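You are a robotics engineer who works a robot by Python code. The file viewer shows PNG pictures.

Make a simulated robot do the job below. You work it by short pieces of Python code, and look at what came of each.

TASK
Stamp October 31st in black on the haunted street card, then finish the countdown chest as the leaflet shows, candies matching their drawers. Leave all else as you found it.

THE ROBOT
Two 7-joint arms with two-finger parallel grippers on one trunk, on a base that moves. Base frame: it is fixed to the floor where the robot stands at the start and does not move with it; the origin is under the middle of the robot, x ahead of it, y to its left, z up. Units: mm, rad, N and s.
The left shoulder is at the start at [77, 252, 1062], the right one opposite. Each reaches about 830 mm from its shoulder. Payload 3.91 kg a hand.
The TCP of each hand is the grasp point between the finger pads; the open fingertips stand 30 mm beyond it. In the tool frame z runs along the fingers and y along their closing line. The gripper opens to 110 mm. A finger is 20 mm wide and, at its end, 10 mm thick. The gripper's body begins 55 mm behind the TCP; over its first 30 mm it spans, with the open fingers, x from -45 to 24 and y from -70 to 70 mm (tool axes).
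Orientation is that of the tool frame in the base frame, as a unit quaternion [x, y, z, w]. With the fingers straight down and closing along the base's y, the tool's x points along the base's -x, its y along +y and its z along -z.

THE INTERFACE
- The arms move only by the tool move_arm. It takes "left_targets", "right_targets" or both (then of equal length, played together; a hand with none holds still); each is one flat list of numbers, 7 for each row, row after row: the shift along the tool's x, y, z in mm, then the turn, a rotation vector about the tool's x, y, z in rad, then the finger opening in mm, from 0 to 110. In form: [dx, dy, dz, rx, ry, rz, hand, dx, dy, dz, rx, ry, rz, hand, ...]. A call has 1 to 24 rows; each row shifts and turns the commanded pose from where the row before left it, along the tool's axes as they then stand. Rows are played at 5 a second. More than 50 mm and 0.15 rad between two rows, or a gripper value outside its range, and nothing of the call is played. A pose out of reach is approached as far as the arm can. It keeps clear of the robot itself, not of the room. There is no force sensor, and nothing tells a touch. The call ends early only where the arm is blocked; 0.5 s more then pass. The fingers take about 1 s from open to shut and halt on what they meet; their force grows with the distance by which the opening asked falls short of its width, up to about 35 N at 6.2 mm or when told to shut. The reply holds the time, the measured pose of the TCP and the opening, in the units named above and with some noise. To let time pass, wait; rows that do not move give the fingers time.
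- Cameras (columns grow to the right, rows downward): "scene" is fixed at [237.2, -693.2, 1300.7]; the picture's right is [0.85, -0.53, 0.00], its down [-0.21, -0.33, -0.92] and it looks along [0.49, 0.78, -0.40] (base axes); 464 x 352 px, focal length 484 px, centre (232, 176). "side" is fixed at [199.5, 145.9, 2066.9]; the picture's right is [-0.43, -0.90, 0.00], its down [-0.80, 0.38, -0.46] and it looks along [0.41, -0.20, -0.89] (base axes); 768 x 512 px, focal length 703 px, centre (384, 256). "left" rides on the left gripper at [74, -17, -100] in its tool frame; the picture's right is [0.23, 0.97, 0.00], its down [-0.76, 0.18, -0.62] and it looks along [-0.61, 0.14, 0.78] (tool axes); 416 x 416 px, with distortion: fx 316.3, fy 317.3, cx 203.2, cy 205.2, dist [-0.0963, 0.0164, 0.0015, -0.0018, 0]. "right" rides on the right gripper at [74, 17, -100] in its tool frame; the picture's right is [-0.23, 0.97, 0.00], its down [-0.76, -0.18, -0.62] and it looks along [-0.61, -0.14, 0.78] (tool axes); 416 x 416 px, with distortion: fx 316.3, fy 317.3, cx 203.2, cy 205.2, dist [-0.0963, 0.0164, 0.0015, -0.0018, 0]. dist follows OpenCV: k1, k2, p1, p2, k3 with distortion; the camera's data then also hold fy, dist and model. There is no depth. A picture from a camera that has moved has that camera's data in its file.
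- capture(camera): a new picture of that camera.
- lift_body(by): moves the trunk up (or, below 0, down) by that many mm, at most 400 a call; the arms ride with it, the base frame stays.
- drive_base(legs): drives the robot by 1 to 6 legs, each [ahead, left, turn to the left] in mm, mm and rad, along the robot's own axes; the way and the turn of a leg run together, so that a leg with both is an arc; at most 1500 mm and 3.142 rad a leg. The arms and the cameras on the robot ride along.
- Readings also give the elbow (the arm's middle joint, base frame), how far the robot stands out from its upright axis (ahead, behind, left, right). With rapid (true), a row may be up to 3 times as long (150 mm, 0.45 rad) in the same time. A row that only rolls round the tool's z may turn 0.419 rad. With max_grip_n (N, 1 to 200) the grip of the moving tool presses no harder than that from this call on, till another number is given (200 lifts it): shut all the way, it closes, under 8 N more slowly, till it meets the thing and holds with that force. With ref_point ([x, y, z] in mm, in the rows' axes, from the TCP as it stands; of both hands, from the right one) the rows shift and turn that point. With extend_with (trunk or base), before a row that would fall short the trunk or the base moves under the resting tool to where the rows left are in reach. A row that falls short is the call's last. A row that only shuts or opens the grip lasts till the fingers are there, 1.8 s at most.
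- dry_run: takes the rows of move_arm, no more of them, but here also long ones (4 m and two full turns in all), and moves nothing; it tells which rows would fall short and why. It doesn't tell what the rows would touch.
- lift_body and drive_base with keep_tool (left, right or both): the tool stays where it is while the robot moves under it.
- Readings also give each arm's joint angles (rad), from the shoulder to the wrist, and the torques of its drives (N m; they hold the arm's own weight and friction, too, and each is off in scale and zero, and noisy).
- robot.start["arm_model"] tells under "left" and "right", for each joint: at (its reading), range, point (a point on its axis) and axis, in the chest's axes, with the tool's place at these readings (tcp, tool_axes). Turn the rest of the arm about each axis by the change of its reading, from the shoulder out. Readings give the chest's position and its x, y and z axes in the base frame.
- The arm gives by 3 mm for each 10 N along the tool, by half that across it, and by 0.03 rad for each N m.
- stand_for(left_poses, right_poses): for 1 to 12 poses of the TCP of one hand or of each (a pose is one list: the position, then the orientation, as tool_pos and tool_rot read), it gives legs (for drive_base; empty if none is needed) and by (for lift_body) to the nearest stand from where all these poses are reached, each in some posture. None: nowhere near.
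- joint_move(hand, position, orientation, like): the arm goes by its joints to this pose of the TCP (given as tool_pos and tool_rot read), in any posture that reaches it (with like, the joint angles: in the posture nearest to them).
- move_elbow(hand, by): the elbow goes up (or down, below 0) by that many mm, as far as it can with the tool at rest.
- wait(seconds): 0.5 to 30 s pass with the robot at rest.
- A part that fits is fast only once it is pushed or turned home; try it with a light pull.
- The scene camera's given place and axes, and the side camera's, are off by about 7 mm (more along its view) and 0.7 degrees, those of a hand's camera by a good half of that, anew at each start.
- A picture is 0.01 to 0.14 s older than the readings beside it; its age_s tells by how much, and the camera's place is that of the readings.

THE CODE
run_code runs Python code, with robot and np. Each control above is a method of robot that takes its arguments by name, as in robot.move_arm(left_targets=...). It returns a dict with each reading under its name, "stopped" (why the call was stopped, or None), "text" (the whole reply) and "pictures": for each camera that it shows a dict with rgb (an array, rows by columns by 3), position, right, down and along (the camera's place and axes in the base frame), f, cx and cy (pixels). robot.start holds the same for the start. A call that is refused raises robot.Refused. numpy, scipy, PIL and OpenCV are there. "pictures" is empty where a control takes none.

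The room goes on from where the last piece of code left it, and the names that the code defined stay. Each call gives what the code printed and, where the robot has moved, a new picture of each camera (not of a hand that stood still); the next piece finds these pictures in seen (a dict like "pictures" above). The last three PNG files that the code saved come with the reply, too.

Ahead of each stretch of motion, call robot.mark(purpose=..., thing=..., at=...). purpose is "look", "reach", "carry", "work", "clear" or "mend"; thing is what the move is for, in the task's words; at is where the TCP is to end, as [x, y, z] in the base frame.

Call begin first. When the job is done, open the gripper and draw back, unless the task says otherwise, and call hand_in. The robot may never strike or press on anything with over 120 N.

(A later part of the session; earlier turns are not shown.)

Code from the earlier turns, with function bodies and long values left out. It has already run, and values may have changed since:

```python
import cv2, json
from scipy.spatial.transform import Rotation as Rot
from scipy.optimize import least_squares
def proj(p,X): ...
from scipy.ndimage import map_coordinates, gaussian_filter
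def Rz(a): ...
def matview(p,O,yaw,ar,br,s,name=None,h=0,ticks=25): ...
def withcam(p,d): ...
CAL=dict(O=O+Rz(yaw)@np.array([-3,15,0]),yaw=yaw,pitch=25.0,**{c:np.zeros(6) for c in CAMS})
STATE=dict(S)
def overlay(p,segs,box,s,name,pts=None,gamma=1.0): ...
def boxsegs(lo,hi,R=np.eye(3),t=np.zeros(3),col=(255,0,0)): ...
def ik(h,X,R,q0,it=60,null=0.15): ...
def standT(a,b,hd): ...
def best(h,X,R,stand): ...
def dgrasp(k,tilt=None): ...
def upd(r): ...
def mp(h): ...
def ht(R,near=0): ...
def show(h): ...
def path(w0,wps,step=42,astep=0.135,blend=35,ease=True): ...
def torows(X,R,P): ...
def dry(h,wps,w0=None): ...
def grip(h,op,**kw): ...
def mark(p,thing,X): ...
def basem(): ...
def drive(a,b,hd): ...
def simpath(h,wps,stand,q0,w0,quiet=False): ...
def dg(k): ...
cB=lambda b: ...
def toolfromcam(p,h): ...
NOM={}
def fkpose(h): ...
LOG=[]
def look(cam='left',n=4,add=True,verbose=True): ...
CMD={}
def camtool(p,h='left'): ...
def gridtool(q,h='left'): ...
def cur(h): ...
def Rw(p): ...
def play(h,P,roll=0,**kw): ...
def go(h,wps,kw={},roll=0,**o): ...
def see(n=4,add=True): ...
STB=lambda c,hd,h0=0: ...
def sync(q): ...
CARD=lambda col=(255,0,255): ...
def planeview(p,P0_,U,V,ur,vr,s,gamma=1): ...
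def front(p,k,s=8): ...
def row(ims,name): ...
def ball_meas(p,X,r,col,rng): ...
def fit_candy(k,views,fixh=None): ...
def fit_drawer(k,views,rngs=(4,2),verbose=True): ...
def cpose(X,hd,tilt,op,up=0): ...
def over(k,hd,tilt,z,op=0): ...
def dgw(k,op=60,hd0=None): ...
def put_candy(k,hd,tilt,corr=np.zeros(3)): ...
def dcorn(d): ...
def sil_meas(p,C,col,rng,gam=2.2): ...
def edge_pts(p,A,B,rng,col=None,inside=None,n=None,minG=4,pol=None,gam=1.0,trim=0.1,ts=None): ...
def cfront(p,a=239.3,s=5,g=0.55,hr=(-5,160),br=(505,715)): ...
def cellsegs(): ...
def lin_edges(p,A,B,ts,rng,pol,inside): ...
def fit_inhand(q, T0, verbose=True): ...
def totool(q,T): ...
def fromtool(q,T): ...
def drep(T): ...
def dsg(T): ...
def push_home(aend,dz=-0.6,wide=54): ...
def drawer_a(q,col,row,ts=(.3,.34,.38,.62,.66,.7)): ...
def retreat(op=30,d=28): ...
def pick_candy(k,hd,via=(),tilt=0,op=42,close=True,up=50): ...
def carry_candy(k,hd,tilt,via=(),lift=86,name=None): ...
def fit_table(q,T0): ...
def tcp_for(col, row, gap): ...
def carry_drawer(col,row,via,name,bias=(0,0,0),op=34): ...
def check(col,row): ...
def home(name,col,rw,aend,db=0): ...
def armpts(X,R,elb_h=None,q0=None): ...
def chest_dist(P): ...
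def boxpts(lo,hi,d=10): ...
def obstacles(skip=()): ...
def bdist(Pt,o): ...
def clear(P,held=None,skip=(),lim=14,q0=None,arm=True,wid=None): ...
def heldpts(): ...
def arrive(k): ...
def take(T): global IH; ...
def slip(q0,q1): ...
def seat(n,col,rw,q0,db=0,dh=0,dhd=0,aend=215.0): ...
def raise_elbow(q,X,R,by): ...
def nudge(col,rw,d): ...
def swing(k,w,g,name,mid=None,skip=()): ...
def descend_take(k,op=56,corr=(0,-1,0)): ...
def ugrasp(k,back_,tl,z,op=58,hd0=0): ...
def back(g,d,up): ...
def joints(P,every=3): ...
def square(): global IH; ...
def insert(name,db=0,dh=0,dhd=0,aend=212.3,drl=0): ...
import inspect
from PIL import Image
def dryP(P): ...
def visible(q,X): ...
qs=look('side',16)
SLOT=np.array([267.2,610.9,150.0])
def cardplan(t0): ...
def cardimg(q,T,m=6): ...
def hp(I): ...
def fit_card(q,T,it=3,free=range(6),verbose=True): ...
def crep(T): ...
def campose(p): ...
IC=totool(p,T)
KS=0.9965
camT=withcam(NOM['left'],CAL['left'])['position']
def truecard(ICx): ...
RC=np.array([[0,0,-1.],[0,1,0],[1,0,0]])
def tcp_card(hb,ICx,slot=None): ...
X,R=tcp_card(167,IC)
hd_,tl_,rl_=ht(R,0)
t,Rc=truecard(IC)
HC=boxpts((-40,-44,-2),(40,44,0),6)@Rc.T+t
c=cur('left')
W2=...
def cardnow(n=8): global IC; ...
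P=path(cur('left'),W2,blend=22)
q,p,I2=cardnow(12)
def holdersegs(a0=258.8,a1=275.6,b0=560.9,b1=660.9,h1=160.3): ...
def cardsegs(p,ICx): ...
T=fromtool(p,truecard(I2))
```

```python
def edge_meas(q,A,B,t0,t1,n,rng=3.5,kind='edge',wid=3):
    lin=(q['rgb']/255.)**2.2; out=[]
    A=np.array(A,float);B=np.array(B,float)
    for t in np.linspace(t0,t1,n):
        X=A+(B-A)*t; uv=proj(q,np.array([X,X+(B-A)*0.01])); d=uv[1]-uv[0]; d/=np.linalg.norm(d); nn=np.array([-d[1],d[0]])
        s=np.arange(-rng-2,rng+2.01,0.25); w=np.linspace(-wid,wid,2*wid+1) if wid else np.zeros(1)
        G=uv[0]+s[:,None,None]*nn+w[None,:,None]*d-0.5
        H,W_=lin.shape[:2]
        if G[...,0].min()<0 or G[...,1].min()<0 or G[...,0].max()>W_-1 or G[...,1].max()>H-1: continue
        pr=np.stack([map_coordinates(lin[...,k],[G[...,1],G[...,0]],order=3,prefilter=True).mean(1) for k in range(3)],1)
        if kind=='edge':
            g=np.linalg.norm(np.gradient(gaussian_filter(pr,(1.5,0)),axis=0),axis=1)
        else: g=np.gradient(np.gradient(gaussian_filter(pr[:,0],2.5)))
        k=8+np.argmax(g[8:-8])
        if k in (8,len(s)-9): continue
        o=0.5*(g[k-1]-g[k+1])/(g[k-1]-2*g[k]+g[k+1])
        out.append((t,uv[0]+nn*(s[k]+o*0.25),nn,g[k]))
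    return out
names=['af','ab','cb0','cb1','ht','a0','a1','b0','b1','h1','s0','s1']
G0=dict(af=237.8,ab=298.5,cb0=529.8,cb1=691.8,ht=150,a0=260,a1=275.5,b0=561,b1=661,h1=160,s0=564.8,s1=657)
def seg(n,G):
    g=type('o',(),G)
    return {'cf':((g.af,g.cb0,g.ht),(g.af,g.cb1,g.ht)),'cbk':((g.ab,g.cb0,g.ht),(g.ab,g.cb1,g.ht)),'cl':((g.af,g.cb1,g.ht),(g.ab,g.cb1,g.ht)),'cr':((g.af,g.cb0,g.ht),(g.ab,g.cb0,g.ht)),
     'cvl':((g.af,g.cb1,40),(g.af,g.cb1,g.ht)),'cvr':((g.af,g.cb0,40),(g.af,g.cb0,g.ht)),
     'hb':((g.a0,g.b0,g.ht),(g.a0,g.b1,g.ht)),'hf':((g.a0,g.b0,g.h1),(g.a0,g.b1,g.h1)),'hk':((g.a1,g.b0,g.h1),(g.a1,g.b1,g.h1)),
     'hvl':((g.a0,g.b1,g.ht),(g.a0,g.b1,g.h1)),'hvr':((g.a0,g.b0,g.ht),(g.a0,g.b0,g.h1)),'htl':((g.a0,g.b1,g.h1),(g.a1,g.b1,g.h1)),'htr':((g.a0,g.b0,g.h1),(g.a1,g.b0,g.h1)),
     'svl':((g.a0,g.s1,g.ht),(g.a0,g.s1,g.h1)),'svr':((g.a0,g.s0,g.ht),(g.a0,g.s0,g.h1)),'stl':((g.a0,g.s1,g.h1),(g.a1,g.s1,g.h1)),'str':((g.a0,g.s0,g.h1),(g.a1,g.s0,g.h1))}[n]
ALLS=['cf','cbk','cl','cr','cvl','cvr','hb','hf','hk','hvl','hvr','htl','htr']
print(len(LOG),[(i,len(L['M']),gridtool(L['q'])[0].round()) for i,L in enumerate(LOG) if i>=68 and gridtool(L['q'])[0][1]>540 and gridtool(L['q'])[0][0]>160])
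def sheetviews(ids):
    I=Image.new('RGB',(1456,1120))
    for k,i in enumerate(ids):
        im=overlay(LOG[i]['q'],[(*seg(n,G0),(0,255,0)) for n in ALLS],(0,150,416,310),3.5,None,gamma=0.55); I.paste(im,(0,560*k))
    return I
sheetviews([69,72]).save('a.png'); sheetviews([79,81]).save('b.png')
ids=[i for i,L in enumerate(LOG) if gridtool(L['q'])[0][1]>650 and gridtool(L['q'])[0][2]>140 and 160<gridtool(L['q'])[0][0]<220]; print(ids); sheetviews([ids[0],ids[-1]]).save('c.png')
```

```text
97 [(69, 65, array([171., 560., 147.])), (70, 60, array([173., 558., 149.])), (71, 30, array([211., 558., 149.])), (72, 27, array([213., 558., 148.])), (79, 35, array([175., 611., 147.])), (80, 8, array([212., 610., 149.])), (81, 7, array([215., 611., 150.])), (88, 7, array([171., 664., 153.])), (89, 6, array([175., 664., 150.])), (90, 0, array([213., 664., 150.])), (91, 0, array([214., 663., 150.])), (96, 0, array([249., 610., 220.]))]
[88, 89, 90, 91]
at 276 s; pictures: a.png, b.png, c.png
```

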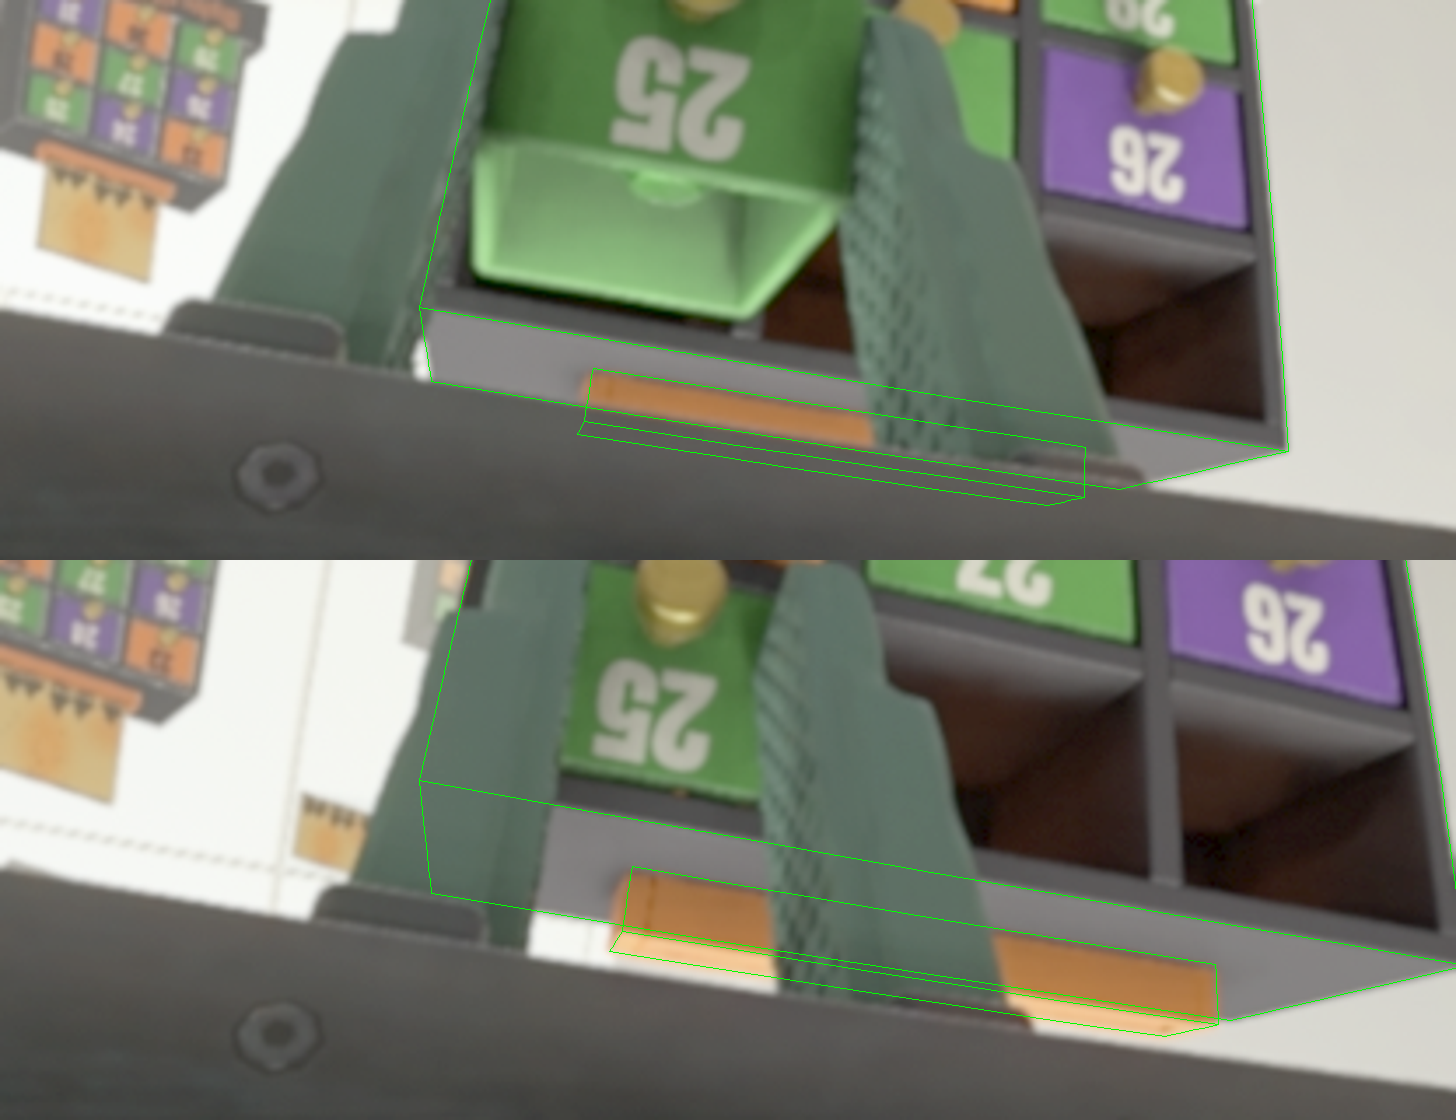

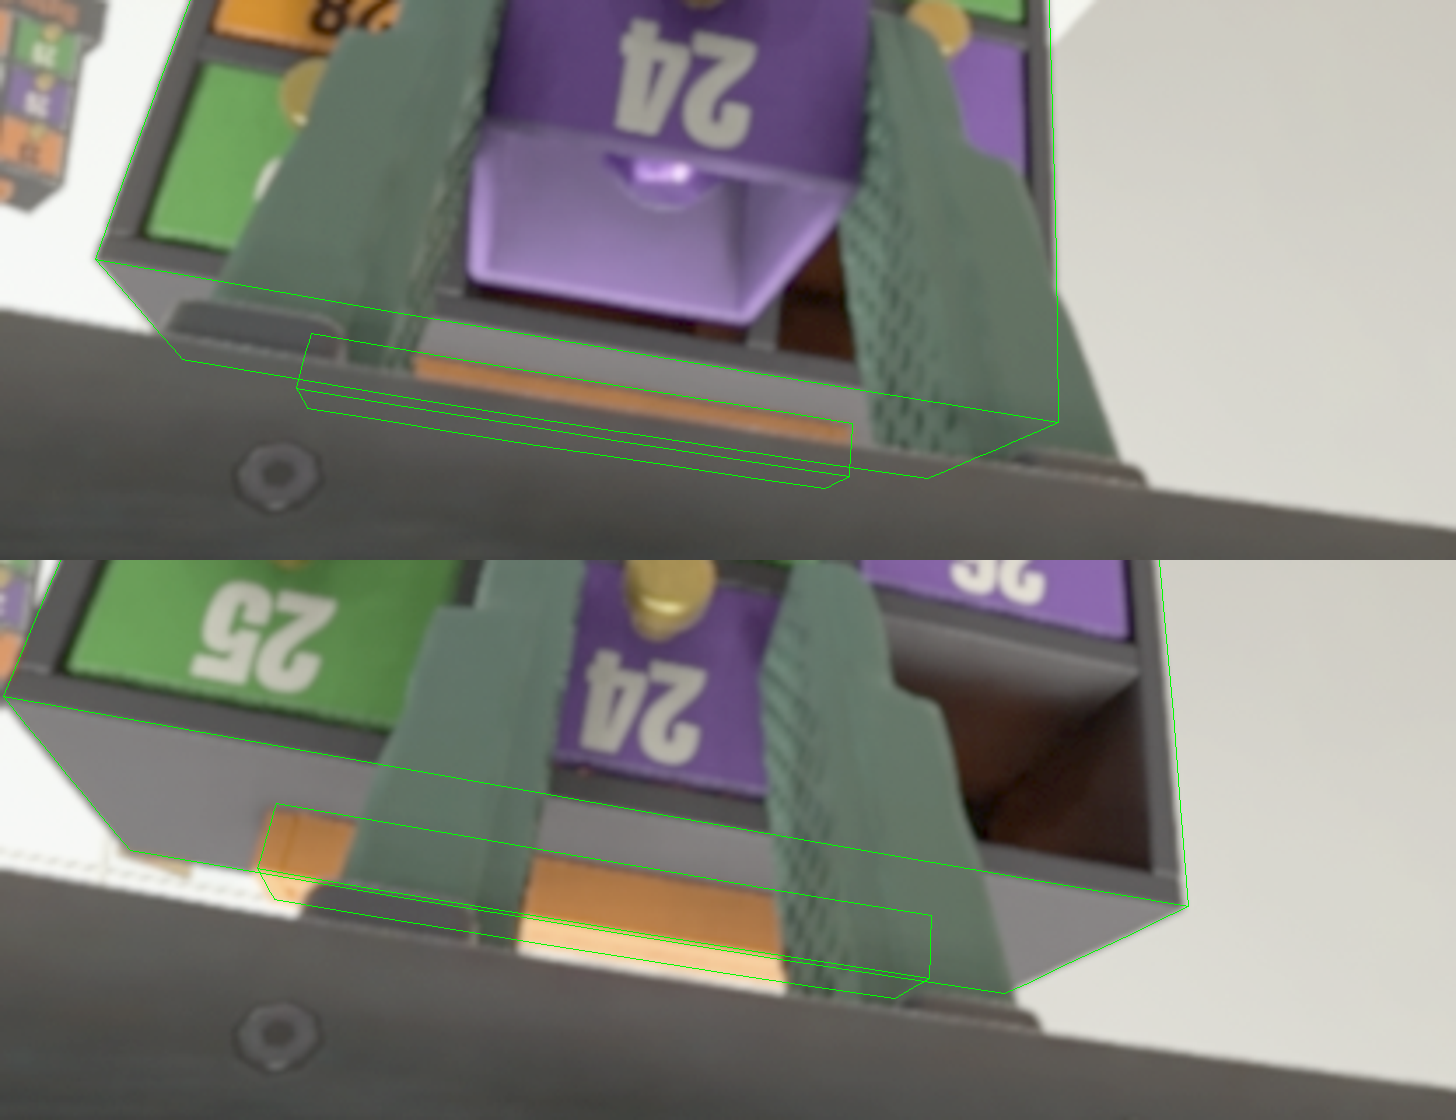

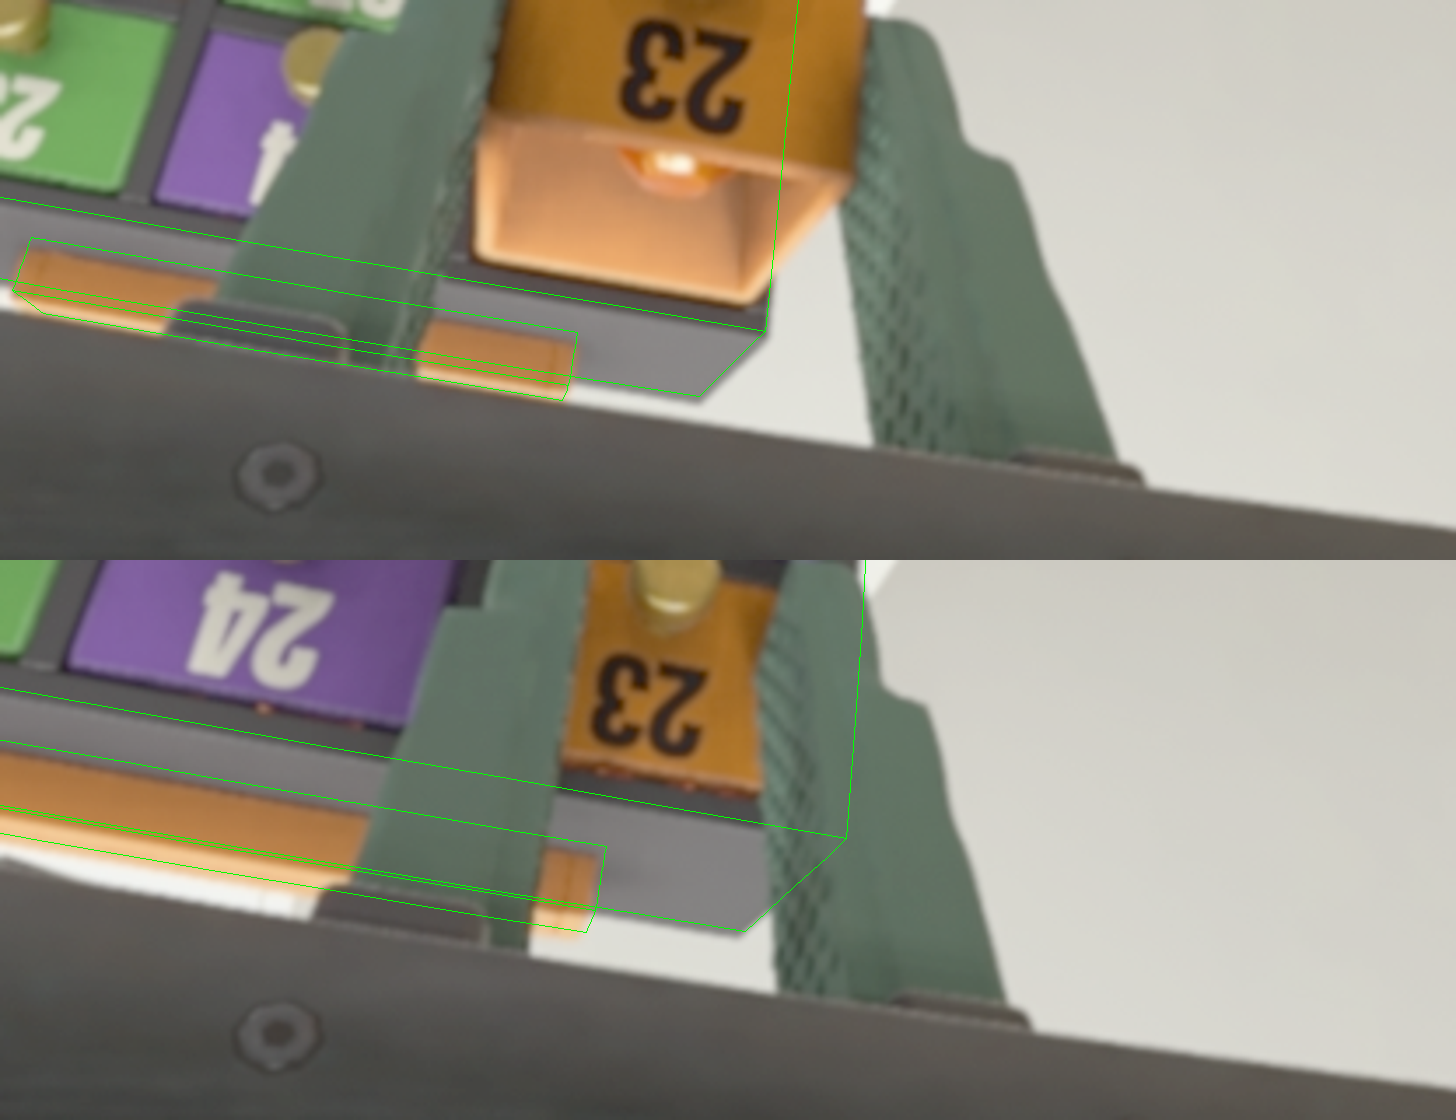

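```python
def hmask(q,card=None):
    im=gaussian_filter(q['rgb'].astype(float),(1,1,0)); r,g,b=im[...,0],im[...,1],im[...,2]
    m=((g>r*1.13+2)&(g>b*1.03)).astype(np.uint8); m=cv2.morphologyEx(m,cv2.MORPH_OPEN,np.ones((5,5),np.uint8))
    m2=m.copy()
    for k in range(1,16): m2[k:]|=(m[:-k]*(np.arange(m.shape[0]-k)[:,None]>200)).astype(np.uint8)
    m=cv2.dilate(m2,np.ones((11,11),np.uint8)); V_,U_=np.mgrid[:416,:416]; m|=(V_>233+U_*0.150).astype(np.uint8); return m
def measure(q,G,hand=True,rng=3.0):
    m=hmask(q) if hand else None; out=[]
    hull=cv2.convexHull(proj(q,np.array([[a,b,h] for a in (G['a0'],G['a1']) for b in (G['b0'],G['b1']) for h in (G['ht'],G['h1'])])).astype(np.float32))
    L=[('cf',.03,.97,24),('cbk',.03,.97,24),('cl',.12,.88,7),('cr',.12,.88,7),('hf',.08,.92,14),('hk',.08,.92,14),('htl',.35,.65,2),('htr',.35,.65,2)]
    if hand: L+=[('cvl',.2,.93,8),('cvr',.2,.93,8),('hb',.08,.92,14),('hvl',.3,.65,3),('hvr',.3,.65,3),('svl',.3,.7,3),('svr',.3,.7,3)]
    else: L=[l for l in L if l[0]!='hf']+[('stl',.2,.8,3),('str',.2,.8,3)]
    for n,t0,t1,k in L:
        ln=n[0]=='s'; short=n in('hvl','hvr','svl','svr','htl','htr','stl','str')
        for t,uv,nn,g in edge_meas(q,*seg(n,G),t0,t1,k,rng=(rng if hand else 1.2),kind='line' if ln else 'edge',wid=(1 if short else 2)):
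            if m is not None and m[int(np.clip(uv[1],0,415)),int(np.clip(uv[0],0,415))]: continue
            if n=='cbk' and cv2.pointPolygonTest(hull,tuple(map(float,uv)),True)>-5: continue
            out.append((n,t,uv,nn))
    return out
def shifted(q,d):
    q=dict(q); R=Rot.from_rotvec(np.radians(d[3:])).as_matrix(); q['position']=q['position']+d[:3]
    for k in ('right','down','along'): q[k]=R@q[k]
    return q
VS=[(LOG[i]['q'],0.3,0.08,True) for i in (69,70,71,72,79)]+[(campose(LOG[i]['p']),0.9,0.2,True) for i in (80,81,88,89,90,91)]+[(qs,0.4,0.02,False),(p,1.5,0.25,True)]
def joint(VS,G,D=None,rounds=2):
    D=np.zeros((len(VS),6)) if D is None else D
    for it in range(rounds):
        MS=[measure(shifted(v[0],D[k]),G,v[3],rng=3.0 if it==0 else 1.8) for k,v in enumerate(VS)]
        def f(x):
            Gx=dict(zip(names,x[:12])); Dx=x[12:].reshape(-1,6); r=[]
            for k,v in enumerate(VS):
                q_=shifted(v[0],Dx[k]); P_=np.array([np.array(seg(n,Gx)[0])*(1-t)+np.array(seg(n,Gx)[1])*t for n,t,_,_ in MS[k]])
                e=((proj(q_,P_)-np.array([m[2] for m in MS[k]]))*np.array([m[3] for m in MS[k]])).sum(1)/0.25
                r+= [np.sign(e)*np.sqrt(np.log1p(e**2)),Dx[k,:3]/v[1],Dx[k,3:]/v[2]]
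            return np.concatenate(r)
        o=least_squares(f,np.r_[[G[n] for n in names],D.ravel()],max_nfev=25); G=dict(zip(names,o.x[:12])); D=o.x[12:].reshape(-1,6)
    return G,D,MS,o
G1=dict(G0,a0=260.5,b0=560.3,b1=660.7,s0=564.3,s1=656.9,cb0=529.7,cb1=691.2)
G1,D1,MS,o=joint(VS,G1)
print({k:round(v,2) for k,v in G1.items()}); print(D1); print([len(m) for m in MS])
C=np.linalg.inv(o.jac.T@o.jac); print('sd',np.sqrt(np.diag(C))[:12],np.sqrt(np.diag(C))[-6:])
pf=shifted(p,D1[-1]); T=fromtool(pf,truecard(I2)); print('bottom corners',T[0]+T[1]@[-40,44,-1],T[0]+T[1]@[-40,-44,-1],np.degrees(Rot.from_matrix(T[1]@RC.T).as_rotvec()))
overlay(pf,[(*seg(n,G1),(0,255,0)) for n in ALLS+['svl','svr']],(30,0,416,120),4,'a.png',gamma=0.7)
```

```text
{'af': np.float64(236.44), 'ab': np.float64(297.97), 'cb0': np.float64(529.61), 'cb1': np.float64(691.33), 'ht': np.float64(150.23), 'a0': np.float64(262.01), 'a1': np.float64(275.11), 'b0': np.float64(559.77), 'b1': np.float64(660.82), 'h1': np.float64(159.31), 's0': np.float64(565.01), 's1': np.float64(657.0)}
[[-0.17 -0.03 -0.11  0.02  0.08  0.01]
 [-0.11 -0.    0.03  0.    0.05  0.02]
 [ 0.02  0.06  0.11  0.01  0.14  0.01]
 [ 0.08  0.13  0.09 -0.03  0.13  0.02]
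 [-0.2  -0.06  0.09  0.03  0.03 -0.02]
 [-0.85  0.28  0.69  0.05  0.18  0.08]
 [-0.77 -0.12  0.1   0.05  0.15  0.09]
 [ 2.27 -0.49 -1.04 -0.04  0.3  -0.03]
 [ 2.55 -0.2  -0.34  0.11  0.17  0.08]
 [ 0.68 -0.12 -0.32  0.03  0.19  0.01]
 [ 0.32  0.37 -0.67 -0.03  0.27  0.09]
 [-0.14  0.06 -0.03  0.    0.01  0.  ]
 [ 0.14 -2.45 -0.57  0.1  -0.22  0.3 ]]
[20, 22, 54, 52, 26, 56, 61, 33, 36, 50, 42, 76, 59]
sd [0.28 0.36 0.18 0.25 0.18 0.32 0.36 0.17 0.21 0.17 0.17 0.21] [0.23 0.48 0.3  0.05 0.1  0.16]
bottom corners [269.59 651.87 167.87] [269.27 563.87 168.13] [-0.17 -0.22 -0.21]
at 276 s; pictures: a.png
```

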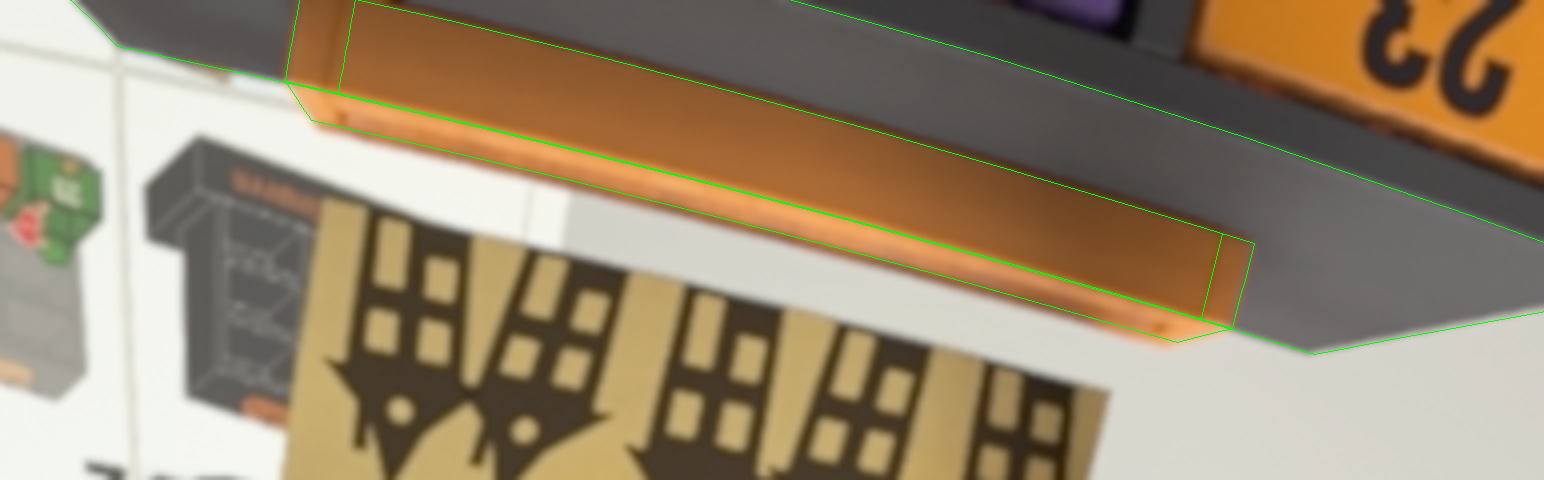

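```python
def resid(VS,G,D,MS):
    for k,v in enumerate(VS):
        q_=shifted(v[0],D[k]); d={}
        for n,t,uv,nn in MS[k]:
            A,B=seg(n,G); d.setdefault(n,[]).append((uv-proj(q_,np.array(A)*(1-t)+np.array(B)*t)[0])@nn)
        print(k,' '.join('%s:%.2f(%d)'%(n,np.median(e),len(e)) for n,e in d.items()))
resid(VS,G1,D1,MS)
src=inspect.getsource(edge_meas).replace('**2.2','**1.0'); exec(src)
G2=dict(G1,a0=261.3,a1=276.0,h1=159.6,s0=563.8,s1=656.8)
D2=D1.copy(); G2,D2,MS,o=joint(VS,G2,D2,rounds=3)
print({k:round(float(v),2) for k,v in G2.items()}); print(D2); resid(VS,G2,D2,MS)
pf=shifted(p,D2[-1]); T=fromtool(pf,truecard(I2)); print('bottom corners',T[0]+T[1]@[-40,44,-1],T[0]+T[1]@[-40,-44,-1],np.degrees(Rot.from_matrix(T[1]@RC.T).as_rotvec()))
overlay(pf,[(*seg(n,G2),(0,255,0)) for n in ALLS+['svl','svr']],(30,0,416,120),4,'a.png',gamma=0.7)
overlay(shifted(qs,D2[-2]),[(*seg(n,G2),(0,255,0)) for n in ALLS],(115,290,235,390),11,'b.png',gamma=0.8)
```

```text
0 cf:-0.50(5) cl:-0.05(3) cvl:0.04(7) cvr:-0.13(1) hb:0.23(4)
1 cf:-0.18(6) cl:-0.20(4) cvl:0.04(8) cvr:0.03(1) hb:0.48(2) svr:-0.18(1)
2 cf:-0.15(10) cbk:0.17(4) cl:-0.14(7) hf:0.00(7) htl:1.34(1) htr:-0.11(2) cvl:0.09(6) cvr:-0.05(4) hb:0.00(6) hvr:0.56(3) svl:-0.30(1) svr:-0.01(3)
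3 cf:-0.21(11) cbk:0.08(1) cl:-0.14(7) hf:0.05(8) htr:-0.04(1) cvl:0.07(5) cvr:-0.07(5) hb:0.09(7) hvr:0.38(3) svl:0.43(1) svr:0.04(3)
4 cf:-0.03(11) cr:0.28(2) cvl:0.02(5) cvr:-0.05(8)
5 cf:-0.02(13) cbk:1.39(1) cl:-0.42(2) cr:0.12(7) hf:-0.03(10) cvl:0.04(8) cvr:-0.07(7) hb:-0.07(8)
6 cf:-0.02(14) cbk:-0.11(2) cl:-0.28(6) cr:0.10(7) hf:-0.09(6) htr:-0.03(2) cvl:0.08(8) cvr:-0.01(8) hb:-0.14(5) hvr:-0.08(3)
7 cf:-0.07(9) cl:-0.07(6) cvl:-0.16(3) hb:0.40(5) hvl:-0.05(3) hvr:-0.02(1) svl:0.29(3) svr:1.75(3)
8 cf:-0.06(10) cl:-0.01(6) cvl:-1.02(7) hb:0.49(6) hvl:-0.33(2) svl:0.11(2) svr:0.05(3)
9 cf:-0.06(11) cbk:-0.04(4) cl:-0.05(6) hf:0.00(6) hk:1.62(4) htl:0.13(2) cvl:0.09(4) hb:0.08(7) hvl:-0.08(3) svl:-0.02(3)
10 cf:-0.04(10) cbk:0.01(4) cl:0.02(1) hf:0.01(7) htl:0.04(2) cvl:0.01(4) hb:0.08(8) hvl:0.18(3) svl:-0.06(3)
11 cf:0.26(14) cbk:-0.01(24) cl:0.00(7) cr:0.07(7) hk:-0.01(14) htl:0.00(2) htr:-0.70(2) stl:0.43(3) str:-0.44(3)
12 cf:0.03(10) cbk:0.78(3) cl:0.48(5) cr:0.15(1) hf:-0.01(14) htl:-0.58(2) htr:0.30(2) hb:-0.03(13) hvl:0.04(3) hvr:-0.08(3) svl:-0.27(3)
{'af': 236.76, 'ab': 297.88, 'cb0': 529.77, 'cb1': 691.14, 'ht': 149.98, 'a0': 262.4, 'a1': 279.87, 'b0': 559.71, 'b1': 660.82, 'h1': 159.06, 's0': 563.79, 's1': 656.9}
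[[-0.16 -0.02 -0.15  0.01  0.09  0.01]
 [-0.08  0.03  0.05 -0.    0.04  0.02]
 [ 0.09  0.11  0.08 -0.01  0.14  0.01]
 [ 0.16  0.11  0.05 -0.    0.14  0.01]
 [-0.31 -0.08  0.15  0.04  0.03 -0.02]
 [-0.69  0.3   0.82  0.07  0.25  0.06]
 [-0.64  0.    0.19  0.04  0.2   0.06]
 [ 2.5  -0.65 -1.17  0.01  0.27 -0.02]
 [ 1.19 -0.22 -0.17  0.08  0.11 -0.01]
 [ 0.65 -0.13 -0.2   0.04  0.23 -0.03]
 [ 0.24  0.33 -0.58 -0.02  0.3   0.07]
 [-0.16 -0.08 -0.03 -0.    0.01 -0.  ]
 [ 0.6  -1.98 -0.86  0.02 -0.26  0.16]]
0 cf:-0.62(5) cl:-0.06(3) cvl:0.02(7) cvr:-0.09(1) hb:0.16(4)
1 cf:-0.17(6) cl:-0.35(4) cvl:0.03(7) cvr:-0.04(1) hb:0.53(2)
2 cf:-0.19(11) cbk:0.09(4) cl:-0.22(7) hf:0.04(7) htr:-0.56(1) cvl:0.03(6) cvr:-0.04(4) hb:0.04(6) hvr:0.57(3) svl:0.74(3)
3 cf:-0.20(12) cbk:-0.11(1) cl:-0.25(7) hf:0.06(8) htr:-0.59(1) cvl:0.09(4) cvr:0.04(5) hb:0.12(7) hvr:0.55(3) svl:0.32(2)
4 cf:-0.01(11) cr:0.46(2) cvl:0.04(5) cvr:-0.03(8)
5 cf:-0.06(13) cbk:1.40(1) cl:-0.63(2) cr:0.19(7) hf:-0.03(10) cvl:0.02(8) cvr:-0.10(7) hb:-0.04(8)
6 cf:-0.01(14) cbk:-0.12(2) cl:-0.40(6) cr:0.17(7) hf:-0.08(6) htr:-0.22(2) cvl:0.07(8) cvr:-0.03(8) hb:-0.13(5) hvr:0.14(3) svr:-0.18(3)
7 cf:-0.06(9) cl:-0.04(7) cvl:-0.26(3) hb:0.47(5) hvl:-0.14(3) hvr:0.14(2) svl:0.24(3) svr:-0.02(3)
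8 cf:-0.07(9) cl:-0.03(6) cvl:-0.73(6) hb:0.67(5) hvl:-0.04(2) svl:0.48(2) svr:-0.04(3)
9 cf:-0.06(11) cbk:-0.02(4) cl:-0.04(6) hf:0.05(6) hk:-0.07(7) htl:0.50(2) cvl:0.16(4) hb:0.08(7) hvl:-0.09(3) svl:-0.02(3)
10 cf:-0.06(10) cbk:0.05(4) cl:0.01(1) hf:0.07(7) hk:-0.06(7) htl:0.35(2) cvl:0.02(4) hb:0.07(8) hvl:0.08(3) svl:-0.13(3)
11 cf:0.07(15) cbk:-0.01(24) cl:0.01(7) cr:0.17(4) htl:0.04(2) htr:-0.48(2) stl:0.34(3) str:-0.40(2)
12 cf:0.08(10) cbk:0.76(3) cl:0.76(5) cr:0.09(1) hf:-0.09(14) hk:0.05(14) htl:-0.20(2) htr:-0.06(2) hb:-0.06(13) hvl:0.05(3) hvr:-0.02(3) svl:-0.41(3) svr:0.06(3)
bottom corners [270.21 651.95 167.6 ] [269.67 563.96 167.98] [-0.25 -0.26 -0.35]
at 276 s; pictures: a.png, b.png
```

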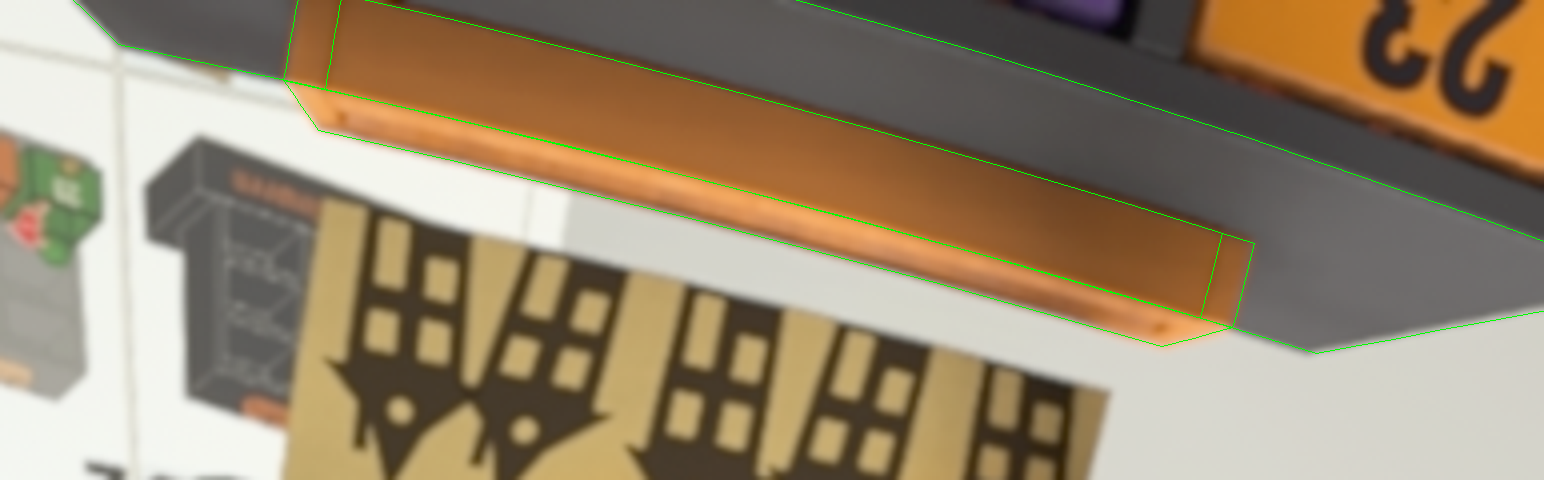

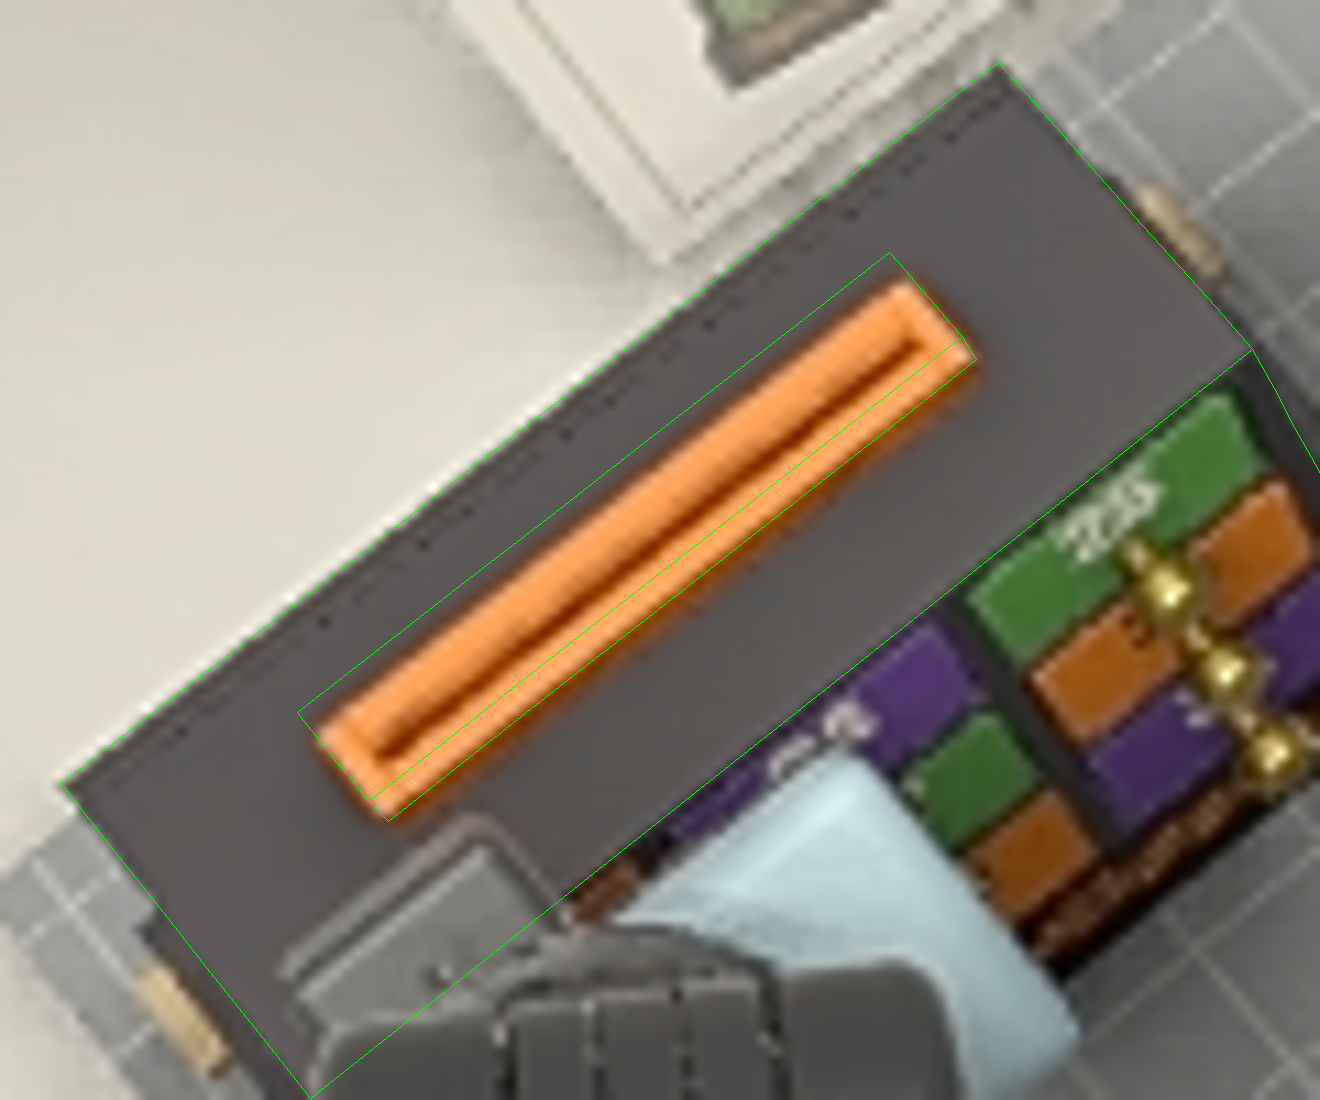

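```python
names=['af','ab','cb0','cb1','ht','a0','a1','b0','b1','h1','s0','s1','h0','yaw']; NG=len(names)
seg0=seg
def seg(n,G):
    A,B=seg0(n,G); A=np.array(A,float); B=np.array(B,float)
    if n in('hb',): A[2]=B[2]=G['h0']
    if n in('hvl','hvr','svl','svr'): A[2]=G['h0']
    o_=np.array([267,610.5,0]); R=Rz(np.radians(G['yaw'])); return R@(A-o_)+o_,R@(B-o_)+o_
exec(inspect.getsource(joint).replace('12','NG'))
exec(inspect.getsource(measure).replace("[l for l in L if l[0]!='hf']","L"))
G3=dict(af=237.0,ab=297.9,cb0=529.8,cb1=691.2,ht=150,a0=258.6,a1=275.8,b0=560.3,b1=660.6,h1=160.2,s0=564.3,s1=656.7,h0=151.2,yaw=0)
D3=D2.copy(); D3[-1]=[0,-0.8,0,0,0,0]; D3[7,0]=1.0
G3,D3,MS,o=joint(VS,G3,D3,rounds=3)
print({k:round(float(v),2) for k,v in G3.items()}); print(D3); resid(VS,G3,D3,MS)
C=np.linalg.inv(o.jac.T@o.jac); print('sd',np.sqrt(np.diag(C))[:NG],np.sqrt(np.diag(C))[-6:])
pf=shifted(p,D3[-1]); T=fromtool(pf,truecard(I2)); print('bottom corners',T[0]+T[1]@[-40,44,-1],T[0]+T[1]@[-40,-44,-1],np.degrees(Rot.from_matrix(T[1]@RC.T).as_rotvec()))
overlay(pf,[(*seg(n,G3),(0,255,0)) for n in ALLS+['svl','svr']],(30,0,416,120),4,'a.png',gamma=0.7)
overlay(shifted(qs,D3[-2]),[(*seg(n,G3),(0,255,0)) for n in ALLS],(115,290,235,390),11,'b.png',gamma=0.8)
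```

```text
{'af': 236.99, 'ab': 298.27, 'cb0': 529.71, 'cb1': 691.23, 'ht': 149.83, 'a0': 258.8, 'a1': 275.41, 'b0': 560.62, 'b1': 660.38, 'h1': 159.94, 's0': 564.64, 's1': 656.64, 'h0': 151.02, 'yaw': -0.03}
[[-0.11 -0.03 -0.04  0.01  0.06  0.  ]
 [-0.07 -0.02 -0.   -0.01  0.04  0.01]
 [ 0.16  0.13  0.01 -0.01  0.13 -0.01]
 [ 0.21  0.18 -0.   -0.04  0.11  0.  ]
 [-0.24 -0.07  0.06  0.04  0.04 -0.02]
 [-0.53  0.33  0.76  0.07  0.27  0.05]
 [-0.46  0.09  0.14  0.03  0.24  0.04]
 [ 1.51 -0.89 -1.14  0.04  0.21 -0.03]
 [ 0.22 -0.4  -0.07  0.12  0.08 -0.05]
 [ 0.25 -0.32 -0.04  0.05  0.26 -0.01]
 [-0.14  0.09 -0.37  0.    0.34  0.09]
 [-0.04 -0.04  0.02 -0.    0.   -0.  ]
 [-0.82 -1.01  0.92 -0.04  0.31 -0.03]]
0 cf:-0.18(5) cl:-0.47(3) cvl:0.04(7) cvr:-0.08(1) hb:0.11(4)
1 cf:-0.13(6) cl:-0.39(4) cvl:0.04(7) cvr:0.05(1) hb:0.16(2) svr:-0.16(1)
2 cf:-0.11(11) cbk:0.18(4) cl:-0.31(7) hf:-0.04(7) cvl:0.01(6) cvr:-0.03(4) hb:0.03(6) hvl:0.08(3) svl:-0.10(3) svr:0.12(3)
3 cf:-0.09(12) cbk:0.09(1) cl:-0.37(7) hf:0.00(7) cvl:0.05(4) cvr:0.02(5) hb:0.05(7) hvl:0.03(3) hvr:0.35(1) svl:-0.02(3) svr:0.15(3)
4 cf:-0.01(11) cr:0.47(2) cvl:0.04(5) cvr:-0.02(8)
5 cf:-0.08(13) cbk:1.31(1) cl:-0.58(2) cr:0.16(7) hf:-0.05(10) cvl:0.02(8) cvr:-0.09(7) hb:0.02(8)
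6 cf:-0.04(14) cbk:-0.24(2) cl:-0.30(6) cr:0.10(7) hf:-0.04(6) htr:-0.19(2) cvl:0.06(8) cvr:-0.03(8) hb:-0.00(5) hvr:0.12(3) svr:-0.14(3)
7 cf:-0.06(9) cl:0.02(7) cvl:0.18(2) hb:0.16(5) hvl:-0.18(3) hvr:0.14(2) svl:0.42(2) svr:-0.04(3)
8 cf:-0.06(9) cl:0.03(6) cvl:-1.06(7) hb:0.22(6) hvl:-0.10(2) svl:0.61(2) svr:-0.06(3)
9 cf:-0.03(11) cbk:-0.00(4) cl:-0.02(6) hf:-0.02(6) hk:0.06(7) htl:0.31(2) cvl:0.17(4) hb:0.00(7) hvl:-0.30(3) svl:-0.02(3)
10 cf:-0.03(10) cbk:0.06(4) cl:0.06(1) hf:-0.01(7) hk:0.07(7) htl:0.23(2) cvl:0.09(4) hb:0.01(8) hvl:-0.07(3) svl:-0.05(3)
11 cf:0.15(16) cbk:-0.02(24) cl:0.03(7) cr:0.09(4) hf:0.04(14) hk:-0.07(14) htl:-0.29(2) htr:0.09(2) stl:0.07(3) str:-0.16(3)
12 cf:0.02(10) cbk:0.17(2) cl:-0.14(5) cr:0.26(1) hf:-0.02(14) hk:0.06(14) htl:0.03(2) htr:-0.10(2) hb:-0.15(13) hvl:0.17(3) hvr:-0.05(3) svl:-0.03(3) svr:0.02(3)
sd [0.29 0.34 0.18 0.25 0.18 0.31 0.33 0.17 0.22 0.17 0.17 0.21 0.18 0.07] [0.22 0.43 0.25 0.04 0.08 0.15]
bottom corners [268.71 652.41 167.89] [267.88 564.41 168.37] [-0.31  0.31 -0.54]
at 276 s; pictures: a.png, b.png
```

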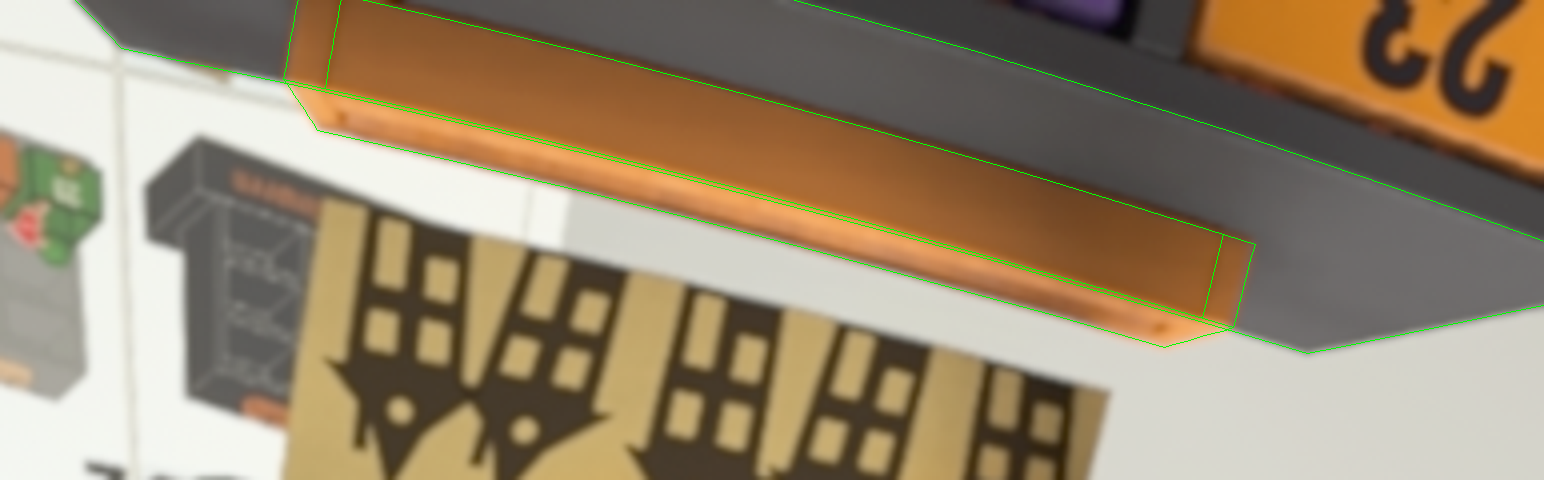

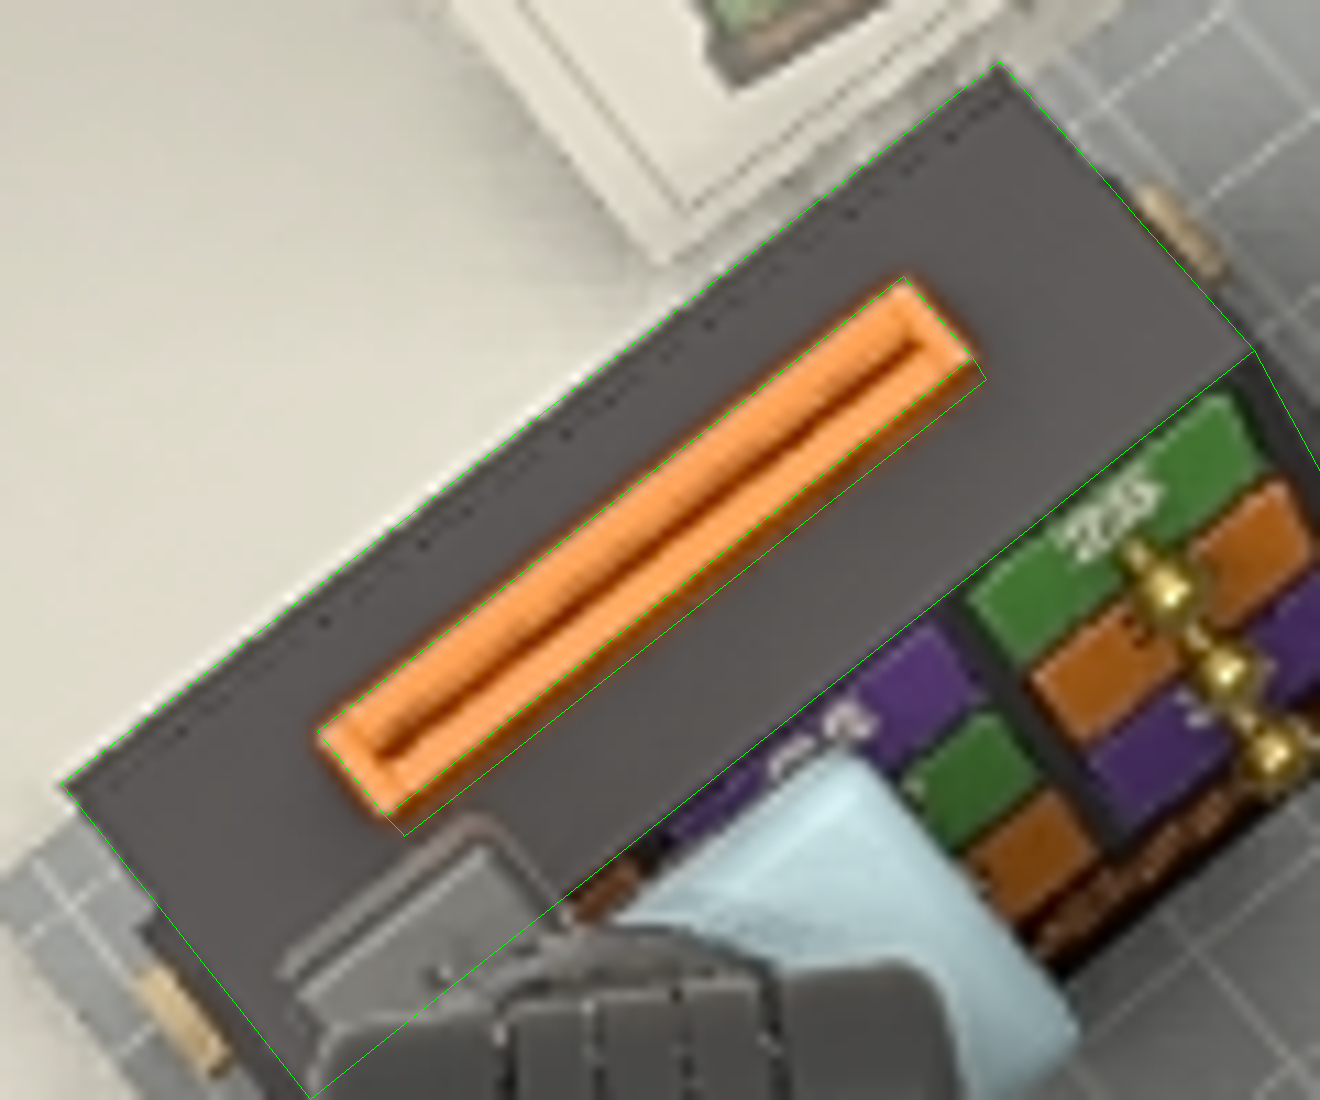

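```python
def chestfix(p,d0=None,verbose=True):
    d=np.array([-0.6,-0.8,0.7,0,0.28,0]) if d0 is None else d0.copy(); pri=np.array([-0.6,-0.8,0.7,0,0.28,0])
    for it in range(3):
        M=measure(shifted(p,d),G3,True,rng=3.0 if it==0 else 1.8)
        P_=np.array([seg(n,G3)[0]*(1-t)+seg(n,G3)[1]*t for n,t,_,_ in M]); UV=np.array([m[2] for m in M]); NN=np.array([m[3] for m in M])
        def f(x):
            e=((proj(shifted(p,x),P_)-UV)*NN).sum(1)/0.25
            return np.r_[np.sign(e)*np.sqrt(np.log1p(e**2)),(x-pri)[:3]/1.3,(x-pri)[3:]/0.2]
        d=least_squares(f,d).x
    if verbose: print(' chest fix',len(M),d)
    return shifted(p,d)
SL=np.array([267.1,610.6,159.95])
def cardslot(n=12):
    q,p,I2=cardnow(n); pf=chestfix(p); T=fromtool(pf,truecard(I2))
    e=T[0]+T[1]@[-40,0,-1]-SL; rv=np.degrees(Rot.from_matrix(T[1]@RC.T).as_rotvec()); print(' bottom edge off the slot mouth',e,'rot',rv,'torques',np.array(STATE['left_joint torques']))
    overlay(pf,[(*seg(n,G3),(0,255,0)) for n in ['cf','cl','hb','hvl','hvr','htl','htr']],(30,0,416,160),4,'a.png',gamma=0.7)
    planeview(pf,np.array([266.1,0,0]),np.array([0,-1.,0]),np.array([0,0,1.]),(-675,-545),(140,185),11,0.7).save('b.png')
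    return e,rv,I2,pf
c=cur('left'); rl=ht(CMD['left'][1])[2]; print(c,rl)
w=c+[-0.9,1.3,-4.8,0.5,0,0]; rl=rl+0.25
play('left',np.array([w,w]),roll=rl); show('left'); e,rv,I2,pf=cardslot()
```

```text
[246.56 609.19 222.36  -0.16  65.08  76.  ] -0.13823654109366815
left [244.55 612.39 217.78] head/tilt/roll [-0.24 65.01 -0.38] open 87.3 q [ 2.5   1.85 -1.46  2.35  0.98 -1.19  0.89] elbow [-128.  813.  172.] t 276.6
left None
 cmd  [245.66 610.49 217.56] [ 0.34 65.08  0.11]
 cam  [246.2  611.13 216.65] [-0.26 65.1  -0.47]
 grid [246.2  611.13 216.65] [-0.26 65.1  -0.47]
 card fit 23 rms 0.05
 in hand [ 2.64  0.35 23.51] shift [-0.04  0.01  0.06] turn [ 0.04 -0.04  0.01]
 chest fix 82 [-0.27 -0.8   0.55 -0.02  0.3   0.05]
 bottom edge off the slot mouth [-0.56 -0.29  4.15] rot [-0.37  0.24 -0.01] torques [ 3.13 -3.42  4.17 -0.38 -0.71  0.91  0.03]
at 277 s; pictures: scene, left, side, a.png, b.png
```

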